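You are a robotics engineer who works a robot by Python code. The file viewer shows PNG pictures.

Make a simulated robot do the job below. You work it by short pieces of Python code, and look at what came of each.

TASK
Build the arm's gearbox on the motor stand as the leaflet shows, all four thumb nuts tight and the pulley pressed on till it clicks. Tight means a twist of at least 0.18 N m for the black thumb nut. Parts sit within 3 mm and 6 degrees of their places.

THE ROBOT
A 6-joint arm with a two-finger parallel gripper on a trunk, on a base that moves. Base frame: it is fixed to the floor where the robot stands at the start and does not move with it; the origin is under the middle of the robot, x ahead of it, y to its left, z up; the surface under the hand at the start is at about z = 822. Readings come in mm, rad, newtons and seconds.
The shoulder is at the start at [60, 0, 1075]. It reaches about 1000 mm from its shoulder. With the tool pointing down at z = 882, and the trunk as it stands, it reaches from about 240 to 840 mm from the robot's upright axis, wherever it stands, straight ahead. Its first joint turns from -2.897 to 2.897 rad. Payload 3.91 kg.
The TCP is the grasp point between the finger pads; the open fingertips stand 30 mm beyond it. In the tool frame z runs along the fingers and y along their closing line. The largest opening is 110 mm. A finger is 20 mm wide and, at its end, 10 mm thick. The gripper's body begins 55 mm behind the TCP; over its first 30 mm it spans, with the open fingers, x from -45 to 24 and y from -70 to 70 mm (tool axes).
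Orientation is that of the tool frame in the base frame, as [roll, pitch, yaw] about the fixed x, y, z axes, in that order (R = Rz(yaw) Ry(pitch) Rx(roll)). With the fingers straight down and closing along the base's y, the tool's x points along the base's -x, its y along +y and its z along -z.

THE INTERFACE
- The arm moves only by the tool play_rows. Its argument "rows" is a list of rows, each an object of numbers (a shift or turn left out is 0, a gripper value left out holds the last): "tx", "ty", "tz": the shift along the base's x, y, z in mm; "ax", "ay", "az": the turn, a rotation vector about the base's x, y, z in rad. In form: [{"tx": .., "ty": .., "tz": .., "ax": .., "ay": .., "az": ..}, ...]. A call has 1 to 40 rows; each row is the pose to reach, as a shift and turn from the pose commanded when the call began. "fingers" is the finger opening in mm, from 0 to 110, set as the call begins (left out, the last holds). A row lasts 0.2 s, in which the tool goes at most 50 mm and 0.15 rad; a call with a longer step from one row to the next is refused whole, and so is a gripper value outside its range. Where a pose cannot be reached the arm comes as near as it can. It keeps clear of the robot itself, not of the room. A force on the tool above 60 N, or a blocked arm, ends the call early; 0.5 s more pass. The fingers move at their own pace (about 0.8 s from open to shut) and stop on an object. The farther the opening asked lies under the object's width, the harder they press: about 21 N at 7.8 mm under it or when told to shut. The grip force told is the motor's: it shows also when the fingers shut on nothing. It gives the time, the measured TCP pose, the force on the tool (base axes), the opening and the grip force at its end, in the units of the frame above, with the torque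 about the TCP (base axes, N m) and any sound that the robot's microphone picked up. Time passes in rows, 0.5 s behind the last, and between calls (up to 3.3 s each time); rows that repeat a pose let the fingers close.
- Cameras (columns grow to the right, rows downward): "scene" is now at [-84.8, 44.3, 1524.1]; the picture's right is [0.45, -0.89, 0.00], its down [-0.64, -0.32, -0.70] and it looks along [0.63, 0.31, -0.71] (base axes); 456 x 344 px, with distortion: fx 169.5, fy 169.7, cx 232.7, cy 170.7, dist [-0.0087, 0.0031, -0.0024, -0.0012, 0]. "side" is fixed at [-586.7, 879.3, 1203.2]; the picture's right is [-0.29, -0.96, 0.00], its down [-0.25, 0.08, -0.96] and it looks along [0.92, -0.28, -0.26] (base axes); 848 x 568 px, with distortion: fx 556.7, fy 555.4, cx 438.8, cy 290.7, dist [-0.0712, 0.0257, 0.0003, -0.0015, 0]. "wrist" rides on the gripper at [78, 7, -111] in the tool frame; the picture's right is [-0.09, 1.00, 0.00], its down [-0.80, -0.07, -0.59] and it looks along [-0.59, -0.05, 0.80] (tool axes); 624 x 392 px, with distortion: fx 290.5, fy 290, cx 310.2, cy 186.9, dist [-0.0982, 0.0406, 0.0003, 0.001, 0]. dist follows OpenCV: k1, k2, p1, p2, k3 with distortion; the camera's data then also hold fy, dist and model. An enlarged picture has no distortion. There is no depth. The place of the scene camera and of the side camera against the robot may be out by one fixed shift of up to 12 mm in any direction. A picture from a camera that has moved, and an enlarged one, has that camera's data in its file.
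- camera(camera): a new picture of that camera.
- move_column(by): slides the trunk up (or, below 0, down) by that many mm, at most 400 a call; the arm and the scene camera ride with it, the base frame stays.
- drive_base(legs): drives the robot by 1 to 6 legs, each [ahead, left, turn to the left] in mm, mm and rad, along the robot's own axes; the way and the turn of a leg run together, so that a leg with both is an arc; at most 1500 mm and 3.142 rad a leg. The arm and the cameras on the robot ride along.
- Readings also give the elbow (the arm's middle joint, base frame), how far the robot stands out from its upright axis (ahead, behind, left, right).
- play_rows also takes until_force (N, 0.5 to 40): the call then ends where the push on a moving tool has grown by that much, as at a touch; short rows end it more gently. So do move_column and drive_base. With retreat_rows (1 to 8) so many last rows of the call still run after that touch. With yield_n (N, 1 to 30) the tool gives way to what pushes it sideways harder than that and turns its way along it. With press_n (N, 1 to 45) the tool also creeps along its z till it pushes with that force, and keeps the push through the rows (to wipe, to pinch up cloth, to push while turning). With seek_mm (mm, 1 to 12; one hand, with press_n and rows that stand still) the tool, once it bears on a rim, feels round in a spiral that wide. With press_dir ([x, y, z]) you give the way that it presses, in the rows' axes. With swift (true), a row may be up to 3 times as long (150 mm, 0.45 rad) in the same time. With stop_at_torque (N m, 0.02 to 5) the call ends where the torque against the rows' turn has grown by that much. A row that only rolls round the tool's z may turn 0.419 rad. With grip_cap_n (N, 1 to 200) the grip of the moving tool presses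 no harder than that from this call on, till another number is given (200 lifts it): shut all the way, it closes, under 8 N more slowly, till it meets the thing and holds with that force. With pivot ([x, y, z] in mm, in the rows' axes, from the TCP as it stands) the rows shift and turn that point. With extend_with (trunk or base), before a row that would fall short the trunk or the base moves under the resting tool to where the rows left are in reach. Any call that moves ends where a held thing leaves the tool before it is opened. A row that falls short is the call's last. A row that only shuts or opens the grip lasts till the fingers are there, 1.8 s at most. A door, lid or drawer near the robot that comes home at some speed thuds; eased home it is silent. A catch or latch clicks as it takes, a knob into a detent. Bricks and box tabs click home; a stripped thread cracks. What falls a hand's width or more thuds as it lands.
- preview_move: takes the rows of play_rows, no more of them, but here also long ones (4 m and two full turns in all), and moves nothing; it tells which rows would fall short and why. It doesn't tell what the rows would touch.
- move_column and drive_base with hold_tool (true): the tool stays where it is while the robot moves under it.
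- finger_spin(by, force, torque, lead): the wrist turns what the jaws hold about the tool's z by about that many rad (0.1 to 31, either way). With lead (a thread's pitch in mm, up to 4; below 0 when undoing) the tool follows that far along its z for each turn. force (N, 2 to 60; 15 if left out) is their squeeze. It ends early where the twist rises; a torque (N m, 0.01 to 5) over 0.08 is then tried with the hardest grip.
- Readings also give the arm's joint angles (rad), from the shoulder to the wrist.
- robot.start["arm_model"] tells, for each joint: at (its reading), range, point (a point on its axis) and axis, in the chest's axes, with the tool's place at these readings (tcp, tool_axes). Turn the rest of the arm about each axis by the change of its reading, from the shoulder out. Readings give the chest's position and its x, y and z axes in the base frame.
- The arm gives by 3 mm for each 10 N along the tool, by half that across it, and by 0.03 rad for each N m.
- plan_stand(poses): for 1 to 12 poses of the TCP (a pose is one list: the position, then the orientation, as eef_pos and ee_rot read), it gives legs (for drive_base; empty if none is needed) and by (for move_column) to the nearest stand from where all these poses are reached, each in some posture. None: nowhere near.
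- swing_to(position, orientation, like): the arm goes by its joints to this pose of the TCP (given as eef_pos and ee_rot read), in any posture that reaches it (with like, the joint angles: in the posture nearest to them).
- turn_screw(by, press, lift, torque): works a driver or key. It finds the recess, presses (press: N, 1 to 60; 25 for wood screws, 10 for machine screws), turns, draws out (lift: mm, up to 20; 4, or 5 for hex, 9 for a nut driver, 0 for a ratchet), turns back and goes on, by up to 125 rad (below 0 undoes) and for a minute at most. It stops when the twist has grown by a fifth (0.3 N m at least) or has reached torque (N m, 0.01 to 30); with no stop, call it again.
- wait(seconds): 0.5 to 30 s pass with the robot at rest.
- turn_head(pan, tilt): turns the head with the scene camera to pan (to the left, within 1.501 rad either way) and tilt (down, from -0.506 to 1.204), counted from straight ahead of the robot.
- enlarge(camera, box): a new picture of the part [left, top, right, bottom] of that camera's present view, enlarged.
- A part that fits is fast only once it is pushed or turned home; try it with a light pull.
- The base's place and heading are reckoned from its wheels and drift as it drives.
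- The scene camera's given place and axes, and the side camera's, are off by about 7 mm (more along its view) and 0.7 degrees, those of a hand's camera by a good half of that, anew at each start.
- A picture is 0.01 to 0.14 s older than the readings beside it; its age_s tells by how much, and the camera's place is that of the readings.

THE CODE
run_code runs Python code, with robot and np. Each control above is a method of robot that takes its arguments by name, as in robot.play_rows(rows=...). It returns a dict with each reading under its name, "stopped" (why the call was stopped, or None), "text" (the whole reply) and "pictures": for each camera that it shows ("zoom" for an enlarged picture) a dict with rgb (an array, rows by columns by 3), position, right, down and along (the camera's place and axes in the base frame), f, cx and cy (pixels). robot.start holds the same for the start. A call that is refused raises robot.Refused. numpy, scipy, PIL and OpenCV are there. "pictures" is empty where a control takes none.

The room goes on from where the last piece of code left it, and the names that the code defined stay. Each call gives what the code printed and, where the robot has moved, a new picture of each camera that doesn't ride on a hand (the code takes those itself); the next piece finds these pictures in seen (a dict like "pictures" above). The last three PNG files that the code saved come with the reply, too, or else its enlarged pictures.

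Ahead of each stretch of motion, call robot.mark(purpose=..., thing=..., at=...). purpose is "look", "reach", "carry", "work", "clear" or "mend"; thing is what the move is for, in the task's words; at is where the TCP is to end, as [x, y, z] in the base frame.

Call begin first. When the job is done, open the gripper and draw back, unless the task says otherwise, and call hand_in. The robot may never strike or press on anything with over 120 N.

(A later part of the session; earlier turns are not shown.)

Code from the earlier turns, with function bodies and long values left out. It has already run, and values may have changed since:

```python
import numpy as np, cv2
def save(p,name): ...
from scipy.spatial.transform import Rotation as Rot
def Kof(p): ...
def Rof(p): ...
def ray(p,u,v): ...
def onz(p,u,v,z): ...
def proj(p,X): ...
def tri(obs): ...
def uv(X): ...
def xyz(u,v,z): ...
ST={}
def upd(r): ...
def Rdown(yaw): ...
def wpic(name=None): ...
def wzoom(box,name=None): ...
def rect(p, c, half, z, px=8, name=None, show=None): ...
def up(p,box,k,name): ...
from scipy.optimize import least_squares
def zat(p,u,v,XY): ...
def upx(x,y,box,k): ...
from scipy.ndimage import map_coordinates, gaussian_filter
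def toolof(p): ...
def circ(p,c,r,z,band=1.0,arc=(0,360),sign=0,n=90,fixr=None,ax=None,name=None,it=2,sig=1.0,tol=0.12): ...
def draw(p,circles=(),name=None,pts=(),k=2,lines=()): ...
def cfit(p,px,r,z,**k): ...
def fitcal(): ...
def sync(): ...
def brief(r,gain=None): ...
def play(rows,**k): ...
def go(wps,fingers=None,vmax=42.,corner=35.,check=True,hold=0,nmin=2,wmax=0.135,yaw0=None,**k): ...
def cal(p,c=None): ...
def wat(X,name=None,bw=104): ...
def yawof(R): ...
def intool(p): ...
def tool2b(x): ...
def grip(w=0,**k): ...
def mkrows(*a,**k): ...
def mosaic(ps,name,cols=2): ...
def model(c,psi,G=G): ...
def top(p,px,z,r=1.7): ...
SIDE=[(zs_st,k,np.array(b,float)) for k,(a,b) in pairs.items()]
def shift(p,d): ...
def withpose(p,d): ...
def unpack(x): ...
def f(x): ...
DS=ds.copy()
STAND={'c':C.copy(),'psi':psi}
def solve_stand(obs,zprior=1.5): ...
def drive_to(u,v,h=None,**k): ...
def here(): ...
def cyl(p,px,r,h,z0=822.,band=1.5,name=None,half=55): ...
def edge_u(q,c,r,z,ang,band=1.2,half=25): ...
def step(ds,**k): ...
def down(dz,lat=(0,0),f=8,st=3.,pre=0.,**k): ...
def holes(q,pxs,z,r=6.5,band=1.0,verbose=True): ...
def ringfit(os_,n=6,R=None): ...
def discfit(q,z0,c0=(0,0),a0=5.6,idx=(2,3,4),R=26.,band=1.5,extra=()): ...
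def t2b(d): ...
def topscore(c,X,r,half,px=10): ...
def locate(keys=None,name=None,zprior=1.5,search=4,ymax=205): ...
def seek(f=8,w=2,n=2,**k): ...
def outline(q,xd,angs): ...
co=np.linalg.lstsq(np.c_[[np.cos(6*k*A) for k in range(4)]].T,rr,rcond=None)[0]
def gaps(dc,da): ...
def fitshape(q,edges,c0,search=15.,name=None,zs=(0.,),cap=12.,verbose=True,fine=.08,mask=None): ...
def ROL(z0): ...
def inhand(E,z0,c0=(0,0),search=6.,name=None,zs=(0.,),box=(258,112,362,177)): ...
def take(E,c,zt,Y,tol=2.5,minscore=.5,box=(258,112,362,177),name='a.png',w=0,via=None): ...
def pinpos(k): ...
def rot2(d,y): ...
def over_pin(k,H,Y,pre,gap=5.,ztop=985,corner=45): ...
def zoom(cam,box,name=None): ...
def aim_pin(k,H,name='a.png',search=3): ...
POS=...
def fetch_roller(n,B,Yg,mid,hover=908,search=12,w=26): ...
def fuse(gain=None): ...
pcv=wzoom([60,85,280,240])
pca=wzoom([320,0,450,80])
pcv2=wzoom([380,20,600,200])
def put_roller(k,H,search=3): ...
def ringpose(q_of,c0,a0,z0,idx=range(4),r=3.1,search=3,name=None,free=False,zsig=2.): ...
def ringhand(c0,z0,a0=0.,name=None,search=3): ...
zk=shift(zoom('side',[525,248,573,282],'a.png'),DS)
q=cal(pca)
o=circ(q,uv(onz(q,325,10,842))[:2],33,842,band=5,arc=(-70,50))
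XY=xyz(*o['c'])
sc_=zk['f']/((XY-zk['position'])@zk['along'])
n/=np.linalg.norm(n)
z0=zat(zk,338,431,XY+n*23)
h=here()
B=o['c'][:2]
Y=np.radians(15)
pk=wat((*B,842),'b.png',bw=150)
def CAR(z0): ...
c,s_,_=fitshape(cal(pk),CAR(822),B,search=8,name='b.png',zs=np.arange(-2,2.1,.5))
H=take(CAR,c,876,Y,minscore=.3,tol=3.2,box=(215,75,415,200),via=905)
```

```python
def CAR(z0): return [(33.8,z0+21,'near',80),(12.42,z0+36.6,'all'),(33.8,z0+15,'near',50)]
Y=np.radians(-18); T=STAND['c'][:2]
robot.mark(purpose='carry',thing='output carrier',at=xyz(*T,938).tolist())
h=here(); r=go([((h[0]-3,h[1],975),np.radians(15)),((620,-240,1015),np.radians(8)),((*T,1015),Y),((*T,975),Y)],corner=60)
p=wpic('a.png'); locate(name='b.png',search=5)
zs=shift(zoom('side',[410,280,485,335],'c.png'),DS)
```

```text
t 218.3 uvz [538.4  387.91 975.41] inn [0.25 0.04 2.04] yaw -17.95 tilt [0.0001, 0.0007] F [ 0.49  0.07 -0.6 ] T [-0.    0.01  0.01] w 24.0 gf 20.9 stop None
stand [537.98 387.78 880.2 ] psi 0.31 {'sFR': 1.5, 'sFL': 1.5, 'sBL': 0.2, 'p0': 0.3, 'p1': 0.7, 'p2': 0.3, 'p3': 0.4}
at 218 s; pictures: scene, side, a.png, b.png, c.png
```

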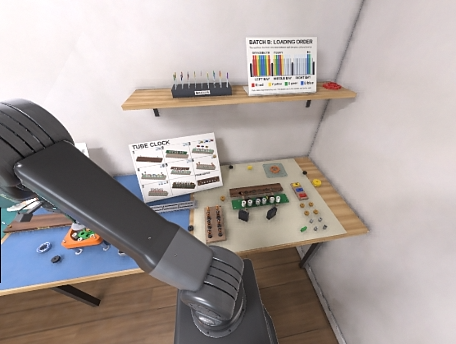

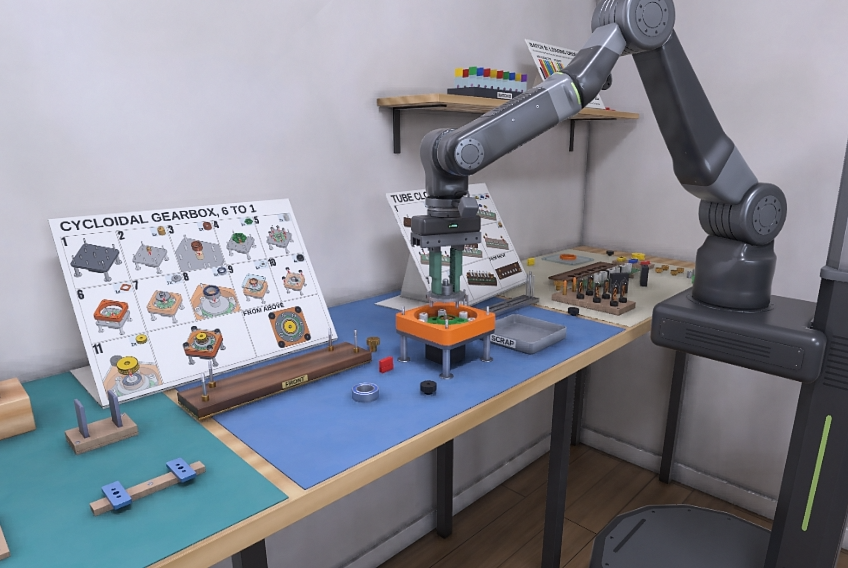

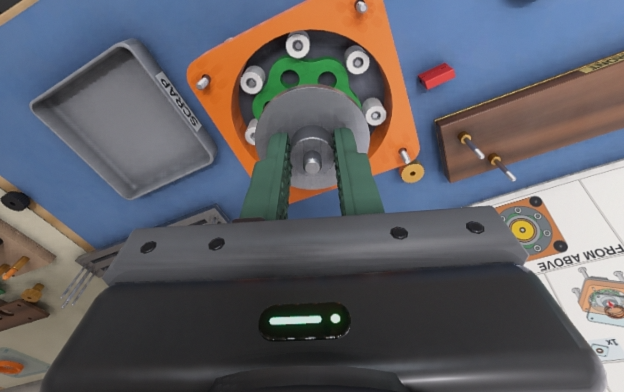

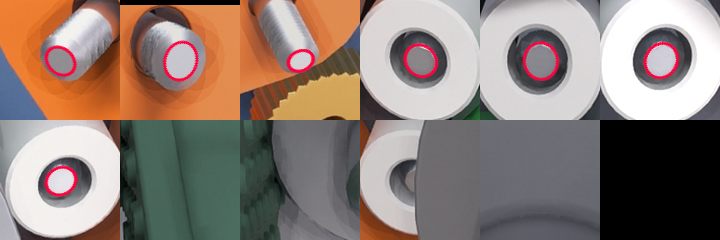

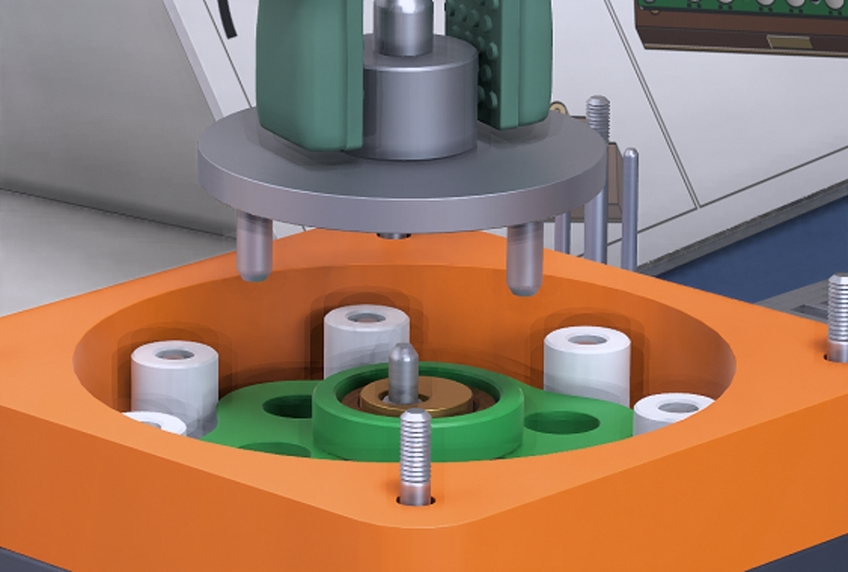

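```python
# side camera in the stand's own frame (centre at 0, psi 0)
def sidecam_local():
    M=model(np.zeros(3),0.); c0=np.array([534.04,386.65,881.1]); Rz=Rot.from_euler('z',-np.radians(.71)).as_matrix()
    def loc(p,d):
        q=shift(shift(p,DS),d); R=Rz@Rof(q); q.update(position=Rz@(q['position']-xyz(*c0)),right=R[:,0],down=R[:,1],along=R[:,2]); return q
    s=least_squares(lambda d:np.r_[np.concatenate([proj(loc(p,d),xyz(*M[k]))[0]-px for p,k,px in SIDE]),d[:3]/5,d[3:]/.005],np.zeros(6),x_scale=[1,1,1,.001,.001,.001])
    print(np.abs(s.fun).max()); return lambda p: loc(p,s.x)
SL=sidecam_local()
def szoom(box,name=None): return SL(zoom('side',box,name))
qs=szoom([410,280,485,335]); print(proj(qs,xyz(0,0,26.8)),proj(qs,xyz(-52,52,39.2)))
def xedge(q,y,x0,x1,n=7):
    im=gaussian_filter(np.asarray(q['rgb']).astype(float),(1.5,.8,0))[y-n//2:y+n//2+1].mean(0); g=np.linalg.norm(np.gradient(im,axis=0),axis=-1); i=x0+g[x0:x1].argmax(); a,b,c_=g[i-1:i+2]; return i+.5*(a-c_)/(a-2*b+c_)
pl=[xedge(qs,165,190,205),xedge(qs,160,603,616)]; p1=[xedge(qs,250,230,243),xedge(qs,250,267,279)]; p2=[xedge(qs,262,500,512),xedge(qs,262,537,549)]; print(pl,p1,p2)
ci,s_,im=inhand(CAR,H[2],H[:2],search=1.5,box=(215,75,415,200),zs=np.arange(-1.5,1.6,.5),name='a.png')
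cc=here()[:2]+t2b(ci[:2])-STAND['c'][:2]; zt=here()[2]+H[2]+ci[2]-STAND['c'][2]; print('carrier centre',cc,'tips',zt)
def ff(x):
    n=np.array([.72,.69]); c=cc+x[0]*n
    return [proj(qs,xyz(*c,zt+18))[0,0]-np.mean(pl)]+[proj(qs,xyz(*(c+x[2]*np.array([np.cos(x[1]+a),np.sin(x[1]+a)])),zt+5))[0,0]-np.mean(p) for a,p in ((np.pi/3,p1),(np.pi,p2))]
s=least_squares(ff,[0,0,26]); print('lateral',s.x[0],'angle',np.degrees(s.x[1]),'R',s.x[2])
xd=discfit(cal(wat(STAND['c']+[-22,8,10],bw=110)),STAND['c'][2]+10,STAND['c'][:2]+[0,-3],4,idx=(2,3),band=1.2); print(xd[:3]-STAND['c'],np.degrees(xd[3]-STAND['psi']))
```

```text
0.9504305380575886
[[402.08 346.31]] [[414.48 410.26]]
[np.float64(197.1428380720186), np.float64(605.9026597560812)] [np.float64(236.48083040647248), np.float64(272.0309655215394)] [np.float64(505.8280342858153), np.float64(542.5257002530677)]
shape [ 0.6   0.02 -1.  ] score 0.56
carrier centre [ 1.   -0.04] tips 40.27636913748563
lateral -0.3318368133995827 angle 4.741418366676332 R 26.037191263125408
   2 [523.18 406.   890.2 ] 6.63 0.73
   3 [511.83 382.61 890.2 ] 6.65 0.87
disc [537.76 384.47 890.21] 4.11 0.0
[-0.22 -3.31 10.  ] 3.7966657569575966
at 218 s; pictures: a.png
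```

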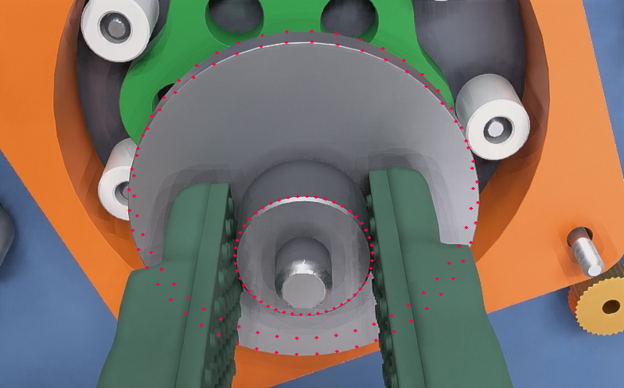

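```python
h=here(); Y=yawof(ST['R'])-np.radians(1.0); T=h[:2]+[-0.7,0.1]
r=go([((*T,h[2]-12),Y),((*T,h[2]-25.5),Y)],vmax=12)
locate(name='b.png',search=2)
cc=here()[:2]+t2b(ci[:2])-STAND['c'][:2]; zt=here()[2]+H[2]+ci[2]-STAND['c'][2]; print('carrier centre',cc,'tips',zt)
qs=szoom([410,280,485,335],'c.png'); y=int(proj(qs,xyz(0,0,zt+18))[0,1])
pl=[xedge(qs,y+2,190,208),xedge(qs,y-3,598,616)]; print(y,pl,(np.mean(pl)-proj(qs,xyz(0,0,zt+18))[0,0])/6.05)
```

```text
t 219.6 uvz [537.62 388.01 950.15] inn [-0.37  0.02  1.22] yaw -18.93 tilt [-0.0, 0.0001] F [0.41 0.34 0.  ] T [ 0.03 -0.01 -0.01] w 24.0 gf 21.0 stop None
stand [537.71 387.99 880.8 ] psi 0.19 {'sFR': 1.3, 'sFL': 1.0, 'sBL': 0.5, 'p0': 0.9, 'p1': 1.3, 'p2': 0.9, 'p3': 0.6, 'p6': 0.7}
carrier centre [ 0.49 -0.15] tips 14.421477400072035
314 [np.float64(199.5986155968589), np.float64(605.5694023115154)] 0.03501765196415739
at 220 s; pictures: scene, side, b.png, c.png
```

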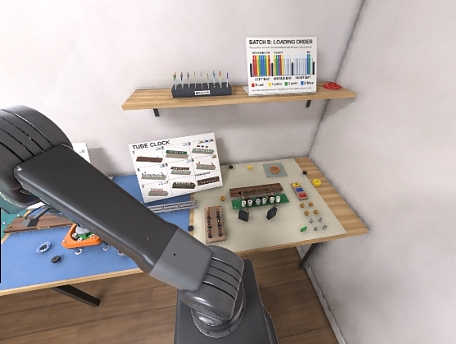

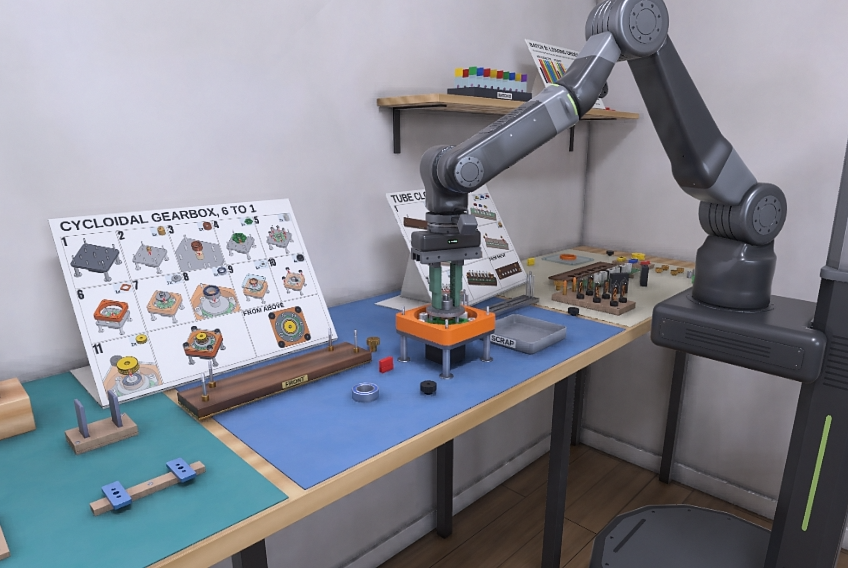

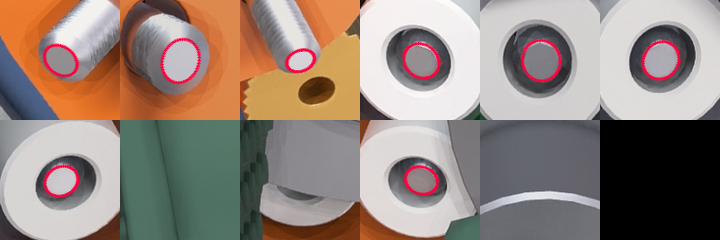

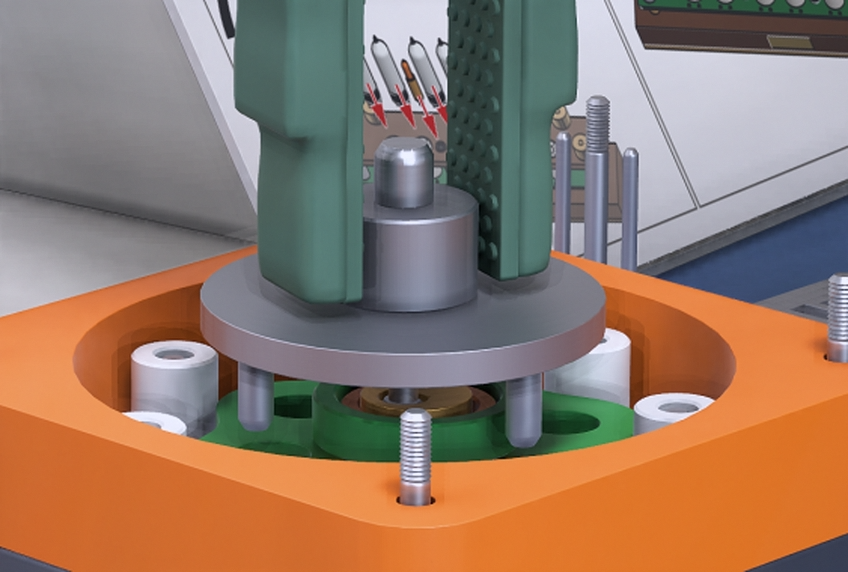

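```python
r=down(13,(-0.25,0.15),f=8,st=2)
zt=here()[2]+H[2]+ci[2]-STAND['c'][2]; print('tips',zt)
qs=szoom([410,280,485,335],'c.png')
print('plate top at near rim',proj(qs,xyz(-33.8*.69,33.8*.72,24)),'underside',proj(qs,xyz(-33.8*.69,33.8*.72,18)),'spigot top',proj(qs,xyz(0,0,50)))
```

```text
t 221.8 uvz [537.39 388.04 937.48] inn [ 0.08 -0.6   1.61] yaw -18.9 tilt [-0.0001, 0.0001] F [-0.13 -1.07  2.6 ] T [-0.04  0.08 -0.03] w 24.0 gf 21.1 stop None
tips 1.7443189159884014
plate top at near rim [[402.64 424.23]] underside [[402.33 459.37]] spigot top [[403.28 213.38]]
at 222 s; pictures: scene, side, c.png
```

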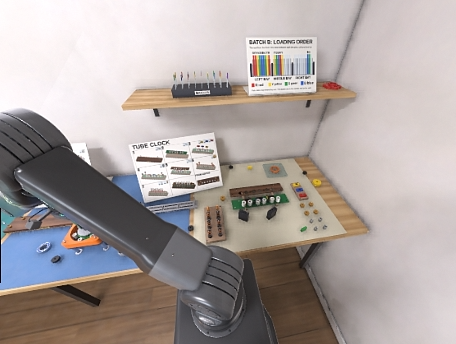

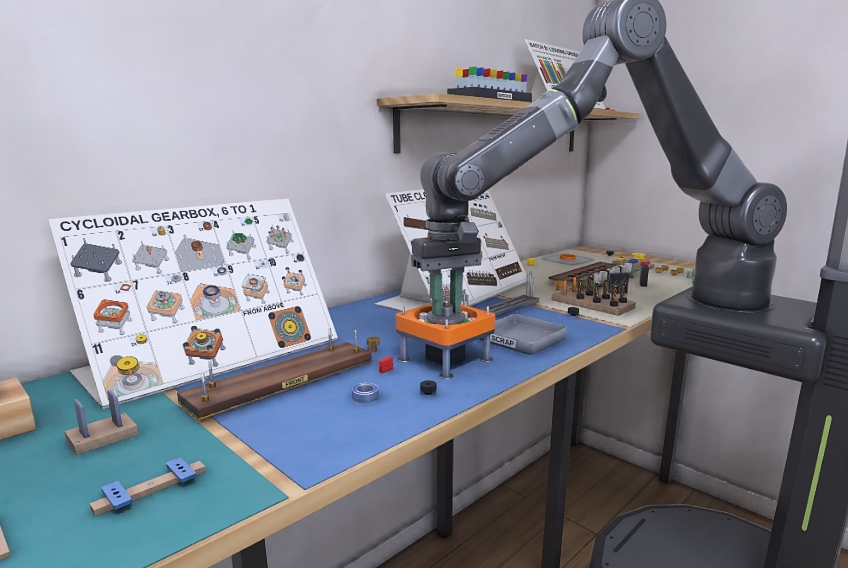

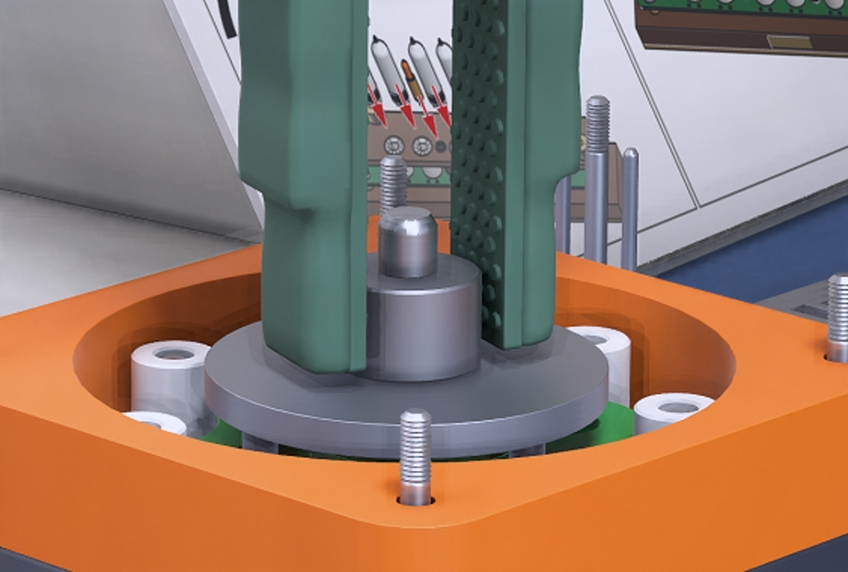

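```python
robot.mark(purpose='work',thing='output carrier',at=ST['p'].tolist())
da=np.radians(-4.4)
r=step([(0.3*f_,0.3*f_,1.0*f_,da*f_) for f_ in (.3,.65,1.)],stop_at_torque=0.2)
locate(search=2)
pk=wzoom([205,50,425,190],'a.png'); q=cal(pk)
# lobes seen beside the carrier's plate
c0=STAND['c'][:2]+[0,-3]; zf=STAND['c'][2]+10
def lobefit(q,c0,zf,angs):
    rr=np.array([edge_u(q,c0,sum(co[k]*np.cos(6*k*(np.radians(a-1))) for k in range(4)),zf,a,band=1.6,half=.3) for a in angs]); A=np.radians(angs)
    def ff(x): return np.r_[sum(co[k]*np.cos(6*k*(A-x[2])) for k in range(4))+x[0]*np.cos(A)+x[1]*np.sin(A)-rr,x[0]*.3,x[1]*.3]
    s=least_squares(ff,[0,0,0.02],loss='cauchy',f_scale=.1); print('disc shift',s.x[:2],'angle',np.degrees(s.x[2]-STAND['psi']),'inliers',np.mean(np.abs(s.fun)<.2)); return s.x
x=lobefit(q,c0,zf,np.arange(105,250,2.))
t=np.linspace(0,2*np.pi,120); R_=sum(co[k]*np.cos(6*k*t) for k in range(4))
draw(q,[],'a.png',pts=[(c0[0]+x[0]+a*np.cos(b+x[2]),c0[1]+x[1]+a*np.sin(b+x[2]),zf) for a,b in zip(R_,t)]);
```

```text
t 222.7 uvz [537.71 388.21 938.61] inn [ 0.09 -0.69  0.7 ] yaw -23.28 tilt [-0.0002, -0.0001] F [-0.66 -1.01  3.  ] T [-0.    0.04  0.  ] w 24.0 gf 20.5 stop None
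stand [538.   388.08 881.39] psi -0.21 {'sFR': 0.6, 'sFL': 1.7, 'sBL': 2.3, 'p0': 0.6, 'p1': 1.1, 'p2': 0.6, 'p3': 0.9, 'p5': 0.2, 'p6': 1.2}
disc shift [-0.13  0.23] angle 2.316358099905193 inliers 0.6
at 223 s; pictures: scene, side, a.png
```

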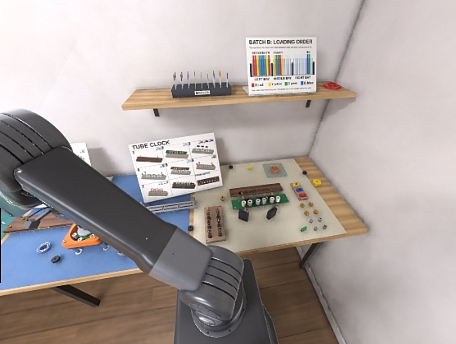

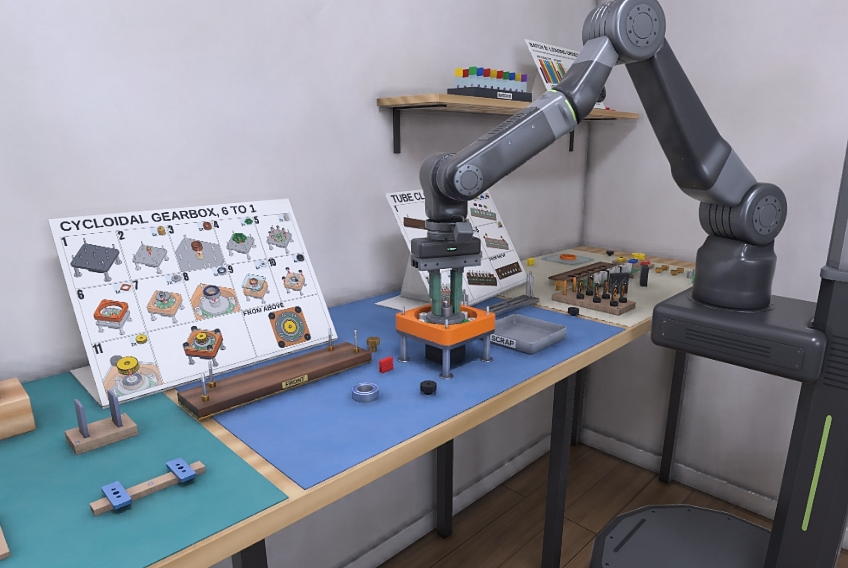

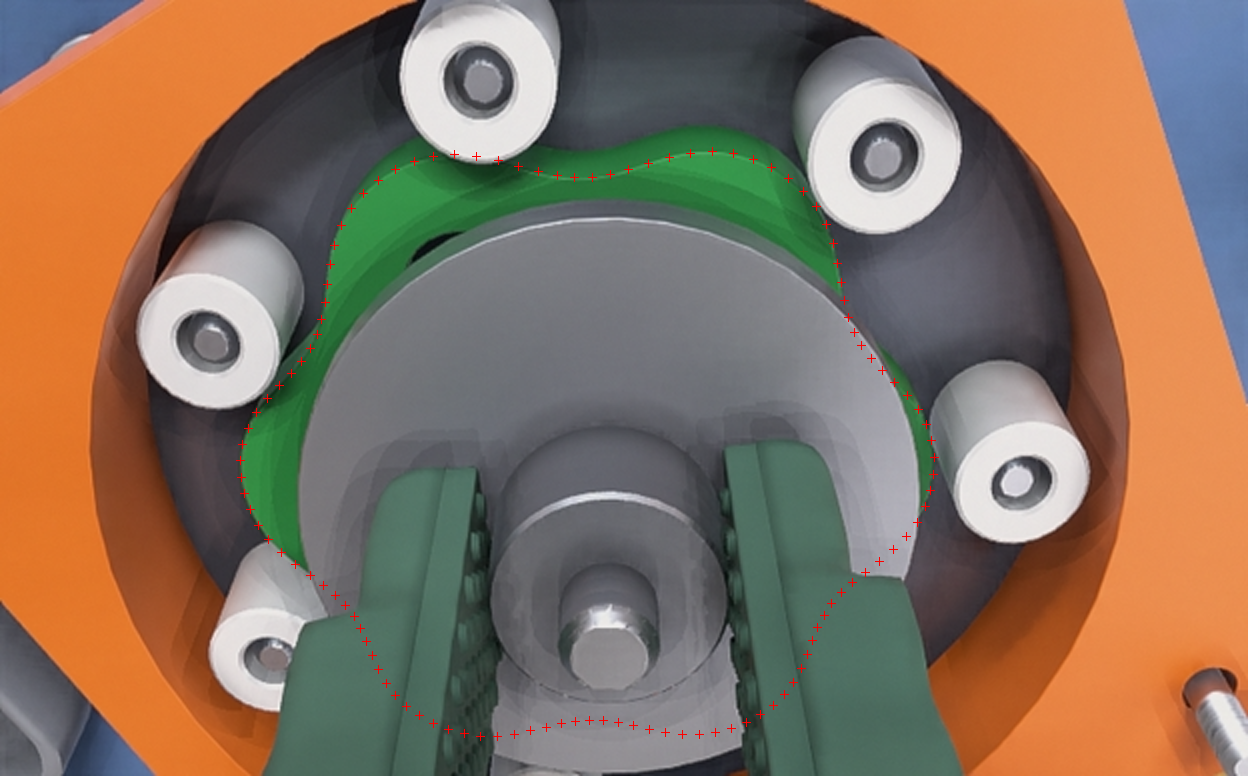

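```python
robot.mark(purpose='clear',thing='output carrier',at=xyz(*here()[:2],990).tolist())
grip(36); B=POS['brg'][:2]; Y=np.radians(10)
robot.mark(purpose='reach',thing='ball bearing',at=xyz(*B,856).tolist())
h=here(); r=go([((h[0],h[1],1000),yawof(ST['R'])),((522,540,975),np.radians(5)),((*B,905),Y)],fingers=54,corner=35)
pbg=wat((*B,830),bw=130); ot,ob=cyl(pbg,proj(cal(pbg),xyz(*B,834))[0],18.5,12,band=2.5,name='a.png')
print(circ(cal(pbg),ot['c'],12.9,833.6,band=.8,arc=(100,280))); p=wpic('b.png')
```

```text
t 223.2 uvz [537.75 388.04 938.47] inn [ 0.23 -0.84 -0.74] yaw -23.31 tilt [-0.0005, -0.0004] F [-0.03 -0.89  0.1 ] T [0.03 0.03 0.  ] w 36.2 gf 0.1 stop None
    ['mean force: [-0.19, -0.57, 1.32]']
t 225.5 uvz [518.21 580.59 904.81] inn [-1.09 -0.45 -0.97] yaw 9.97 tilt [-0.0001, 0.0002] F [-0.68 -0.2   0.1 ] T [-0.01  0.02  0.01] w 54.1 gf 0.0 stop None
top [518.04 580.32 834.  ] 17.78 0.54 bottom [518.1 580.6 822. ] 0.63 height-> 11.79
{'c': array([519.18, 580.56, 833.6 ]), 'r': np.float64(13.637281417858802), 'rms': 0.15944835260833154, 'inl': 0.5777777777777777, 'px': array([310.44, 211.38])}
at 225 s; pictures: scene, side, a.png, b.png
```

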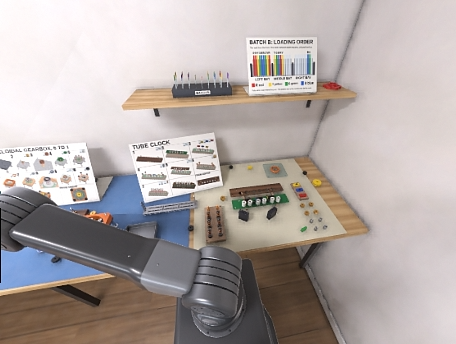

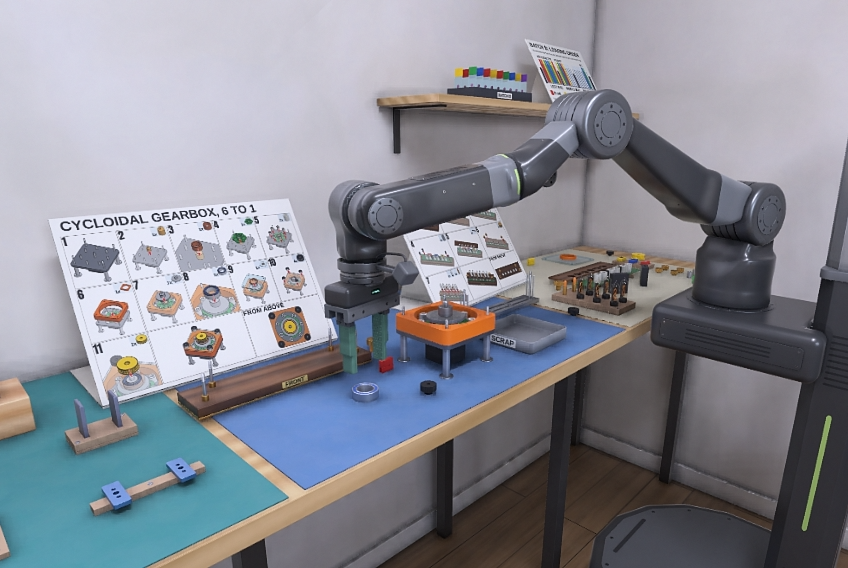

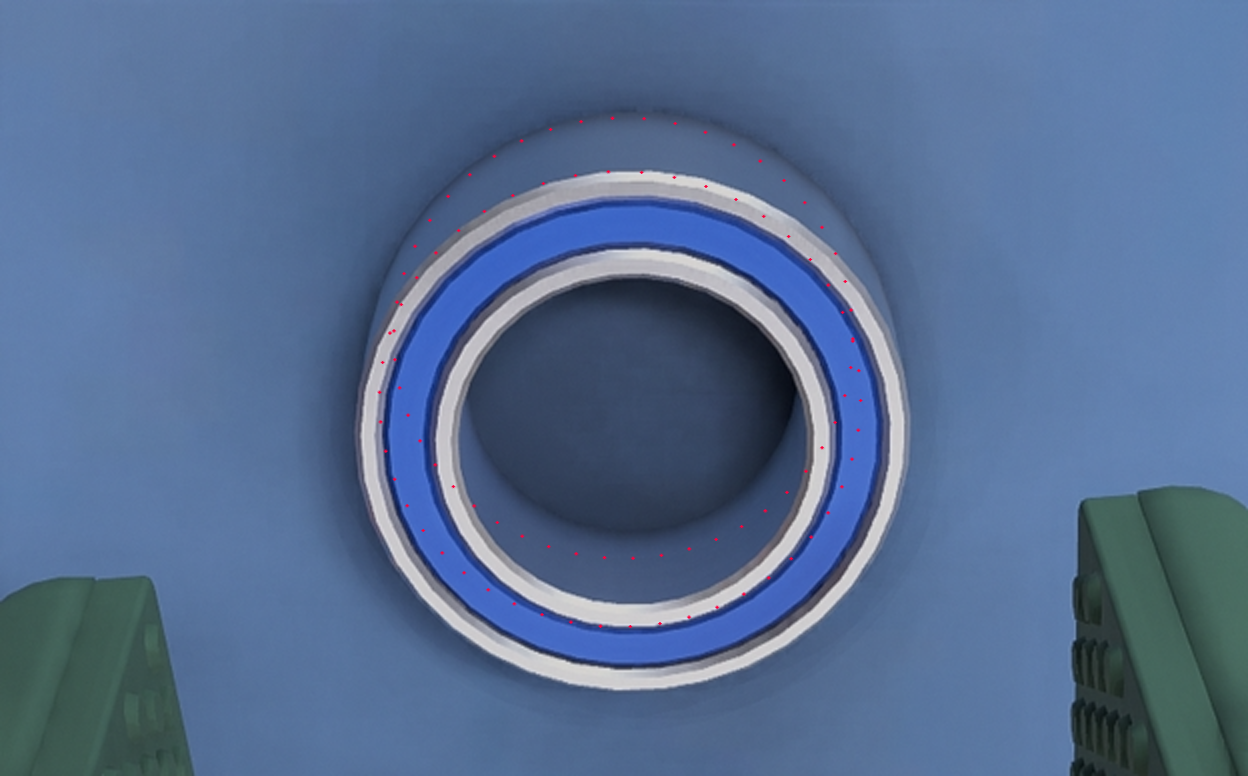

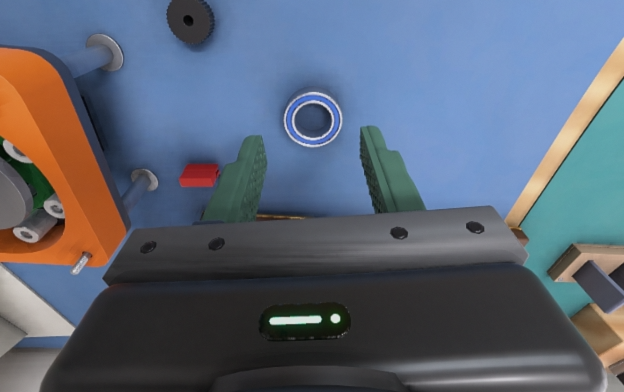

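```python
q=cal(pbg); c0=uv(onz(q,316,217,834))
o1=circ(q,c0,18.3,834,band=.6); o2=circ(q,o1['c'],15.1,834,band=.5); o3=circ(q,o1['c'],20.6,833.5,band=.5,arc=[(-60,60),(130,230)]); o4=circ(q,o1['c'],12.9,833.6,band=.45,arc=(120,260),fixr=None)
for o in (o1,o2,o3,o4): print(o['c'],round(o['r'],2),o['inl'])
print('bottom near',edge_u(q,o1['c'],20.6,822.3,190,band=2),'inner far bottom',edge_u(q,o1['c'],13,822.3,10,band=2))
draw(q,[(o['c'],o['r']) for o in (o1,o2,o3,o4)],'b.png');
```

```text
[520.4 581.3 834. ] 18.55 0.7777777777777778
[520.68 581.11 834.  ] 15.17 0.7777777777777778
[520.93 581.55 833.5 ] 20.61 0.9636363636363636
[521.33 581.56 833.6 ] 13.61 1.0
bottom near 20.183333333333334 inner far bottom 13.333333333333332
at 225 s; pictures: b.png
```

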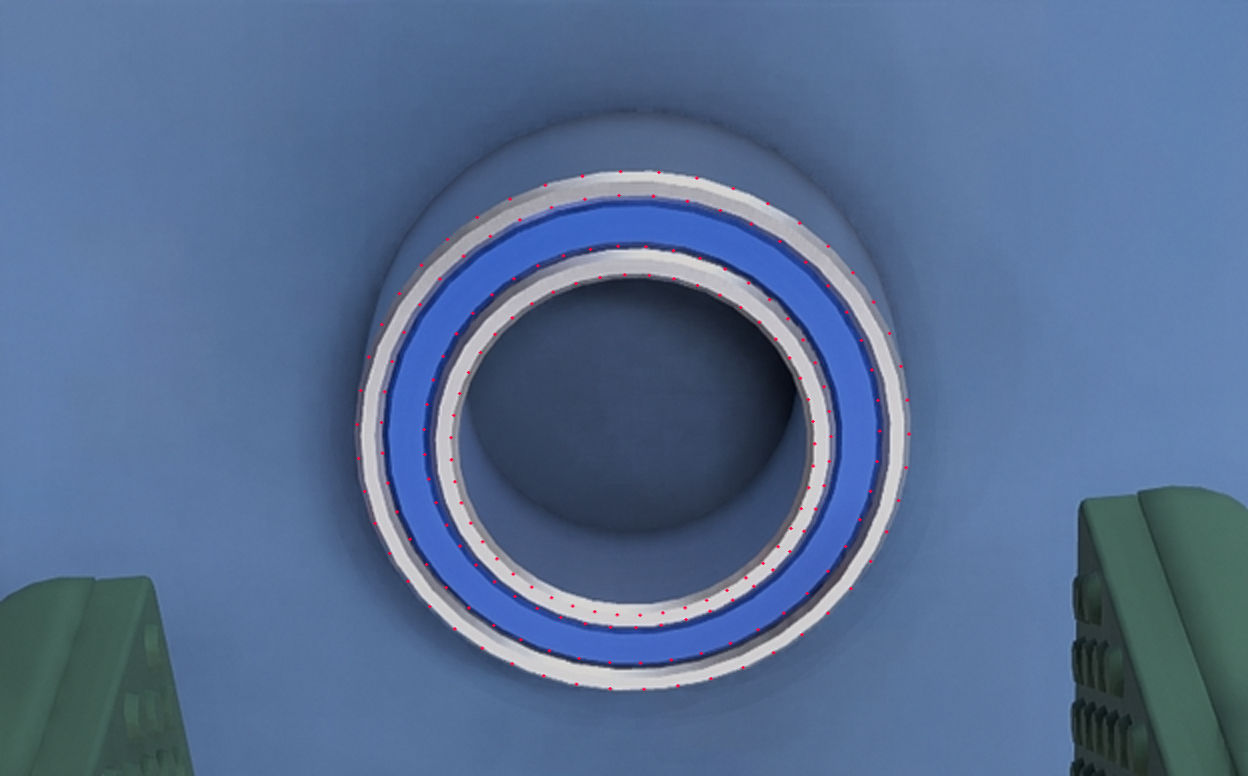

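```python
def BRG(z0): return [(20.55,z0+11.5,'near',50),(20.55,z0+11.5,'far',50),(18.4,z0+12,'all'),(15.2,z0+12,'all'),(20.4,z0+.3,'near',50)]
bx=(240,100,384,190)
H=take(BRG,(520.8,581.4),855,Y,minscore=.4,tol=3.2,box=bx); print(H)
if H is not None:
    Y=0.; T=STAND['c'][:2]-H[:2]
    robot.mark(purpose='carry',thing='ball bearing',at=xyz(*T,938).tolist())
    h=here(); r=go([((h[0],h[1],990),np.radians(8)),((*T,995),Y),((*T,STAND['c'][2]+43-H[2]),Y)],corner=35)
    locate(name='b.png',search=3,keys=['sFR','sFL','sBL','sBR','p0','p1','p2','p3','p6'])
    ph=wzoom(bx,'c.png')
```

```text
t 226.9 uvz [520.75 581.29 854.56] inn [-0.24 -0.57 -2.21] yaw 10.02 tilt [-0.0004, 0.0004] F [0.81 0.02 0.1 ] T [ 0.   -0.01  0.01] w 54.1 gf 0.1 stop None
shape [ 0.56 -0.16  0.  ] score 0.6
t 228.3 uvz [520.83 581.26 854.35] inn [ 0.4  -0.14 -1.06] yaw 10.03 tilt [-0.0007, 0.0] F [0.27 0.08 0.9 ] T [ 0.   -0.01 -0.02] w 40.2 gf 20.6 stop None
    ['mean force: [0.16, -0.23, 0.05]']
shape [ 0.28 -0.2   0.  ] score 0.6
[  0.28  -0.2  -32.56]
t 230.9 uvz [537.91 388.   957.11] inn [ 0.97 -1.43  0.84] yaw -0.03 tilt [0.0002, 0.0001] F [ 0.06  0.31 -0.5 ] T [ 0.01  0.02 -0.01] w 40.2 gf 20.7 stop None
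stand [536.87 388.59 881.3 ] psi 0.53 {'sFL': 0.7, 'p0': 0.1, 'p1': 0.7, 'p2': 0.3, 'p3': 0.3}
at 231 s; pictures: scene, side, a.png, b.png, c.png
```

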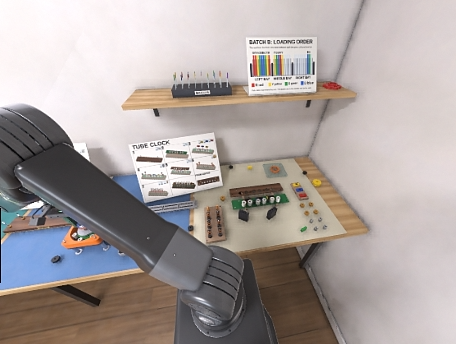

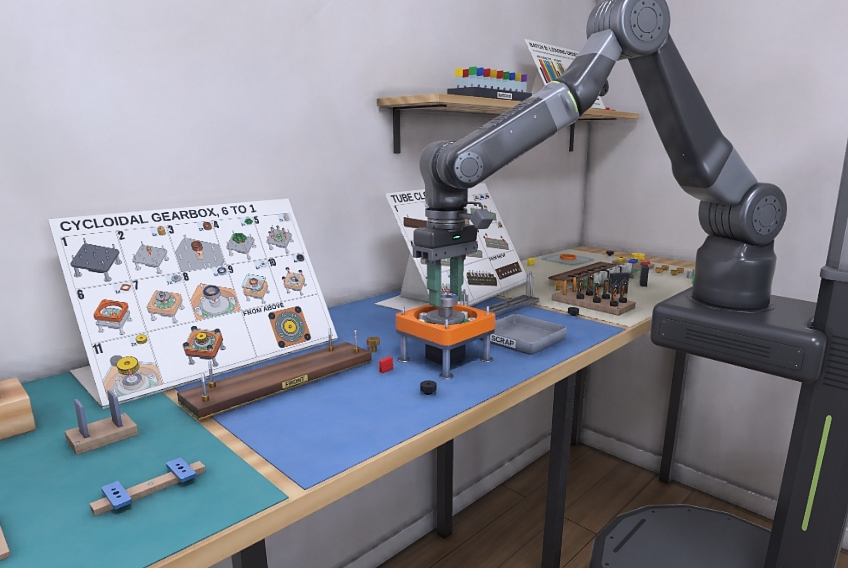

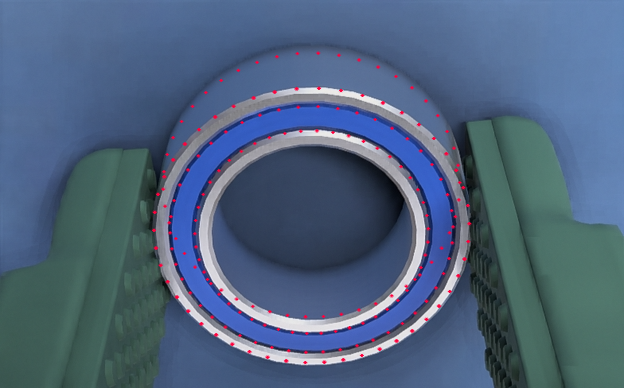

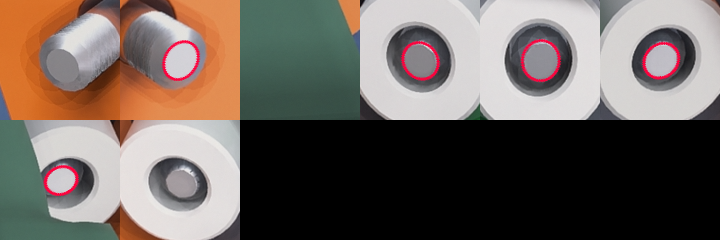

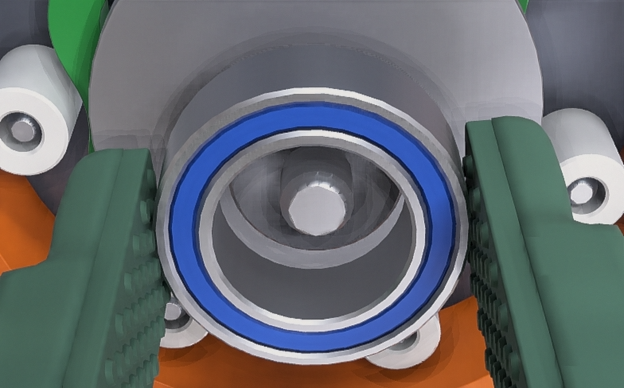

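```python
qs=szoom([420,280,475,325],'a.png'); q=intool(ph)
zh=STAND['c'][2]+40-here()[2]; print('hub top in tool',zh)
oh=circ(q,(-1,.5),12.42,zh-.4,band=1.5,arc=(-70,70),fixr=12.42); print('hub',oh['c'],oh['inl'])
osp=circ(q,(-1,.5),3.7,zh+10,band=1.2,arc=(-100,100)); print('spigot',osp['c'],osp['r'],osp['inl'])
opl=circ(q,(-1,.5),33.8,zh-16,band=1.5,arc=[(100,140),(220,260)]); print('plate',opl['c'],opl['r'],opl['inl'])
zb=H[2]
oi=circ(q,(0,0),13.3,zb,band=1.5,arc=(-60,60)); print('bore bottom',oi['c'],oi['r'],oi['inl'])
oo=circ(q,(0,0),20.5,zb+.3,band=1.5,arc=(130,230),fixr=20.5); print('outer bottom',oo['c'],oo['inl'])
for hh in (12,13,14):
    o=circ(q,(0,0),20.5,zb+hh-.5,band=1.2,arc=[(-50,50),(130,230)]); print(hh,o['c'],o['r'],o['inl'])
draw(q,[(oh['c'],12.42),(oi['c'],oi['r']),(oo['c'],20.5),(osp['c'],osp['r'])],'b.png')
for zz in (40,43,55,57): print(zz,proj(qs,xyz(-20.5*.69,20.5*.72,zz)),proj(qs,xyz(0,0,zz)))
```

```text
hub top in tool -35.810188488121526
hub [ -0.69   0.58 -36.21] 1.0
spigot [ -0.65   0.66 -25.81] 3.719466871250871 1.0
plate [ -1.31   0.53 -51.81] 33.688202509917694 0.6
bore bottom [ -0.41  -0.09 -32.56] 12.958036874590558 1.0
outer bottom [ -0.67   0.02 -32.26] 0.84
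12 [  0.41  -0.17 -21.06] 20.762380601632934 1.0
13 [ -0.18  -0.12 -20.06] 20.613349315388696 1.0
14 [ -0.76  -0.06 -19.06] 20.46628530269682 1.0
40 [[398.55 374.25]] [[398.02 331.07]]
43 [[398.75 352.81]] [[398.21 310.03]]
55 [[399.53 266.68]] [[398.97 225.53]]
57 [[399.66 252.28]] [[399.09 211.4 ]]
at 231 s; pictures: a.png, b.png
```

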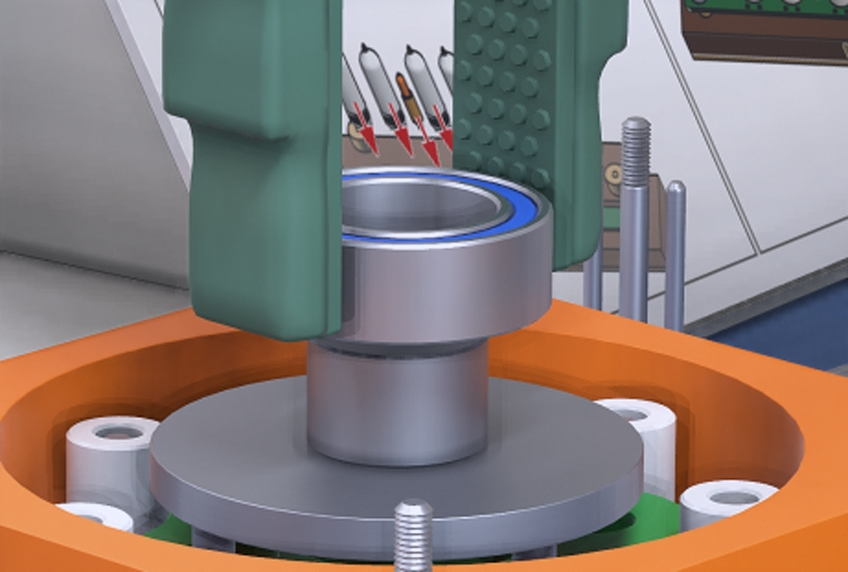

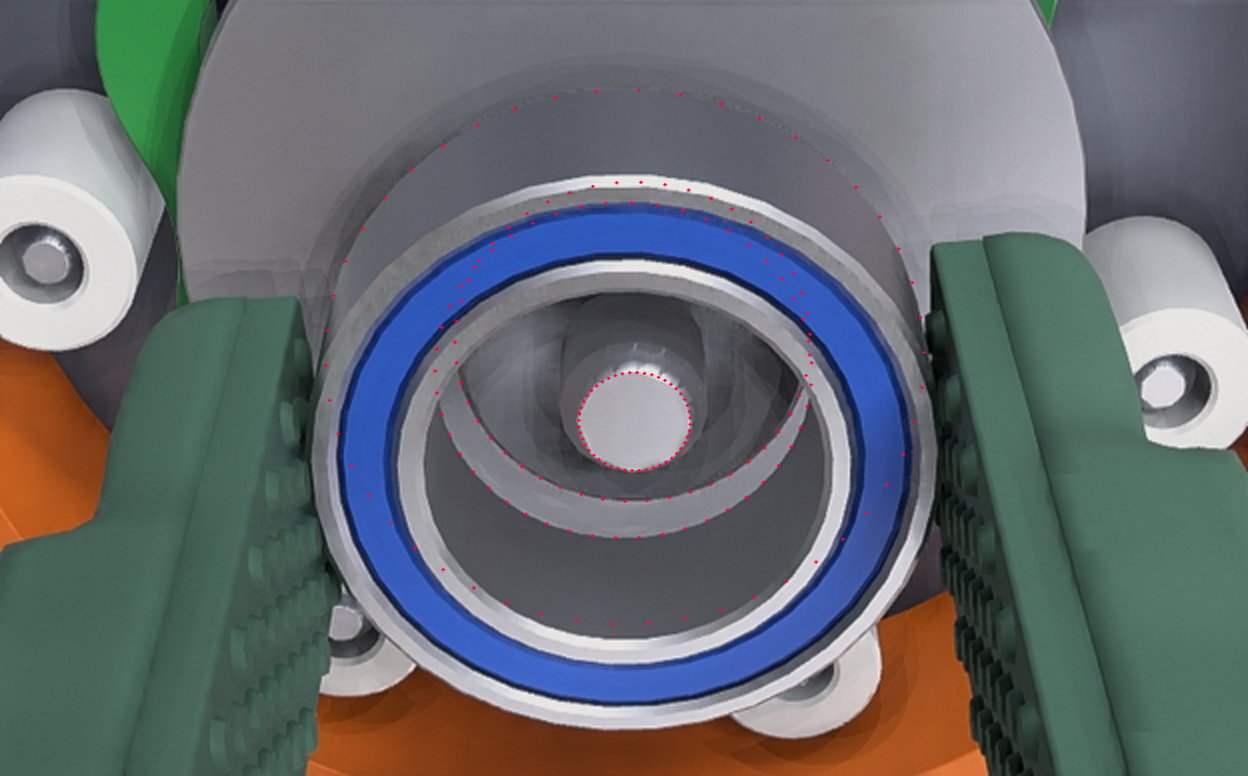

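```python
z1=here()[2]; r=down(21.5,(0.3,0.65),f=8); print('sank',z1-here()[2])
if z1-here()[2]<8: r=seek(8,2); print('sank',z1-here()[2])
qs=szoom([420,280,475,325],'a.png'); print(proj(qs,xyz(-20.5*.69,20.5*.72,24)),proj(qs,xyz(-20.5*.69,20.5*.72,38))); ph=wzoom(bx,'c.png')
```

```text
t 232.7 uvz [538.34 388.8  953.2 ] inn [ 0.12  0.16 17.58] yaw -0.08 tilt [0.0003, 0.0006] F [-0.14 -0.26 -1.3 ] T [-0.05  0.02  0.01] w 40.2 gf 20.7 stop stopped in row 6: the force on the tool changed by as much as was asked; the commanded pose now lies on the row's line, as far along as the tool got
    ["stopped in row 6: the force on the tool changed by as much as was asked; the commanded pose now lies on the row's line, as far along as the tool got"]
sank 3.915200498274885
t 237.0 uvz [540.65 387.22 937.62] inn [  2.31  -1.59 -15.58] yaw -0.11 tilt [0.0004, 0.0022] F [-0.55  0.87 -0.4 ] T [ 0.01 -0.    0.03] w 40.2 gf 21.2 stop stopped in row 2: it sank and bears again, or is held from two sides; the commanded pose is now the measured one
    ['mean force: [-0.08, 0.19, 4.91]', 'the tool went since the first touch: [2.2, -0.8, -16.1]', 'stopped in row 2: it sank and bears again, or is held from two sides; the commanded pose is now the measured one']
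sank 19.495828720296913
[[397.53 488.04]] [[398.43 388.53]]
at 237 s; pictures: scene, side, a.png, c.png
```

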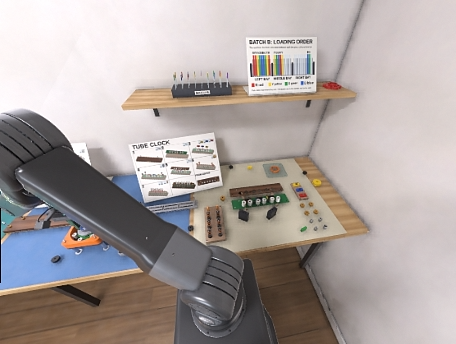

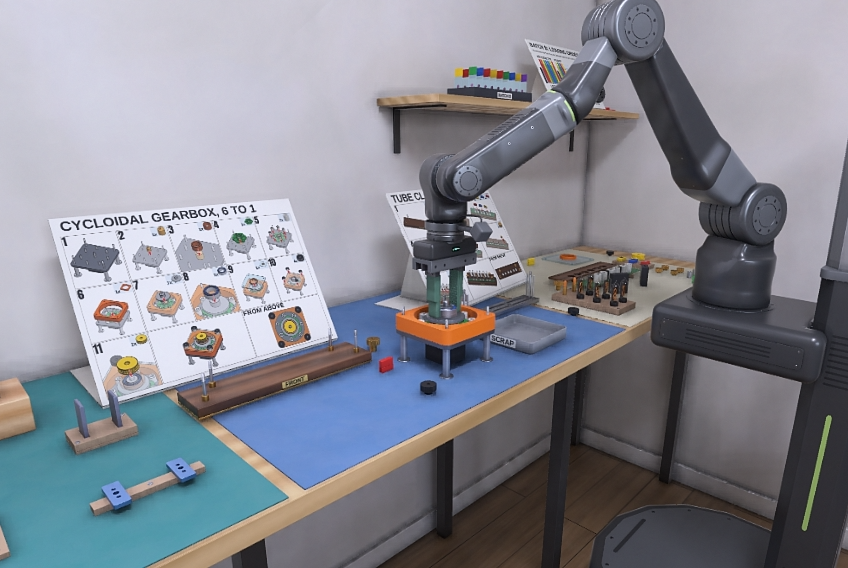

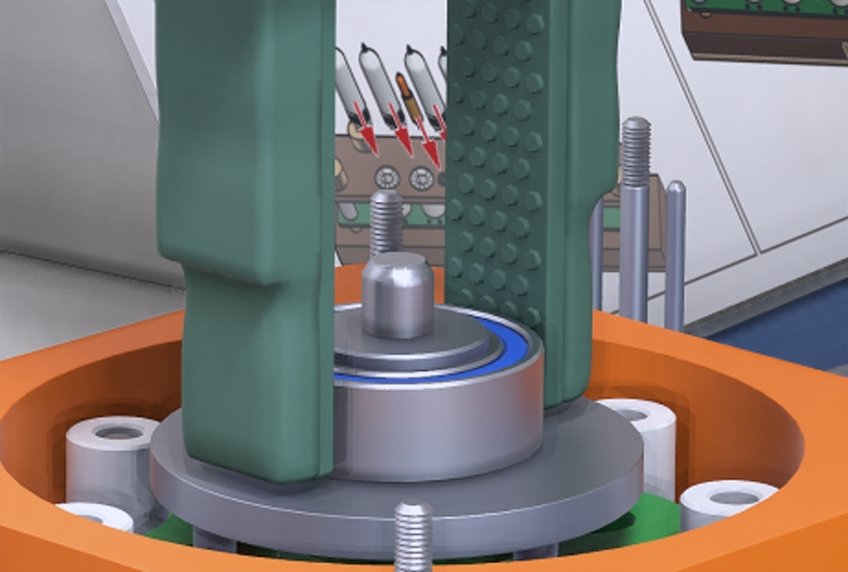

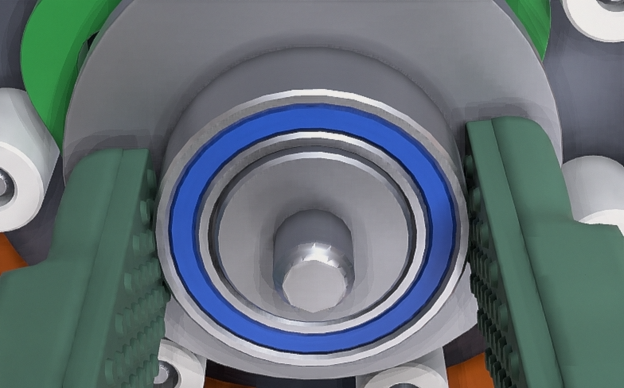

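```python
hs=[dict(c=uv(onz(cal(a),*t,828))) for a,t in [(pcv,(366,64)),(pcv,(124,173)),(pcv2,(171,157))]]; xc=ringfit(hs,n=4)
robot.mark(purpose='clear',thing='ball bearing',at=xyz(*here()[:2],990).tolist())
grip(52); B=xc[:2]; ang=(np.degrees(xc[3])%90)-45; print(ang); Y=np.radians(-12)
robot.mark(purpose='reach',thing='clear cover',at=xyz(*B,860).tolist())
h=here(); r=go([((h[0],h[1],1000),0),((620,-300,1000),np.radians(-8)),((*B,925),Y)],fingers=70,corner=50)
p=wpic('a.png'); pc1=wat((*B,830),'b.png',bw=230)
```

```text
centre [ 856.84 -519.45] R 73.32 angle 41.43 res 1.49
t 237.8 uvz [540.54 386.88 937.64] inn [-0.22 -0.68  0.05] yaw -0.13 tilt [0.0003, 0.0015] F [-0.17  0.32  0.  ] T [-0.01 -0.02 -0.01] w 52.4 gf 0.1 stop None
    ['mean force: [-0.64, -0.17, -0.12]']
-3.566157505404277
t 244.5 uvz [ 856.28 -519.44  924.78] inn [-1.68  0.04 -0.65] yaw -11.98 tilt [0.0001, 0.0004] F [ 0.11  0.62 -0.9 ] T [-0.03 -0.02  0.  ] w 70.2 gf 0.1 stop None
at 245 s; pictures: scene, side, a.png, b.png
```

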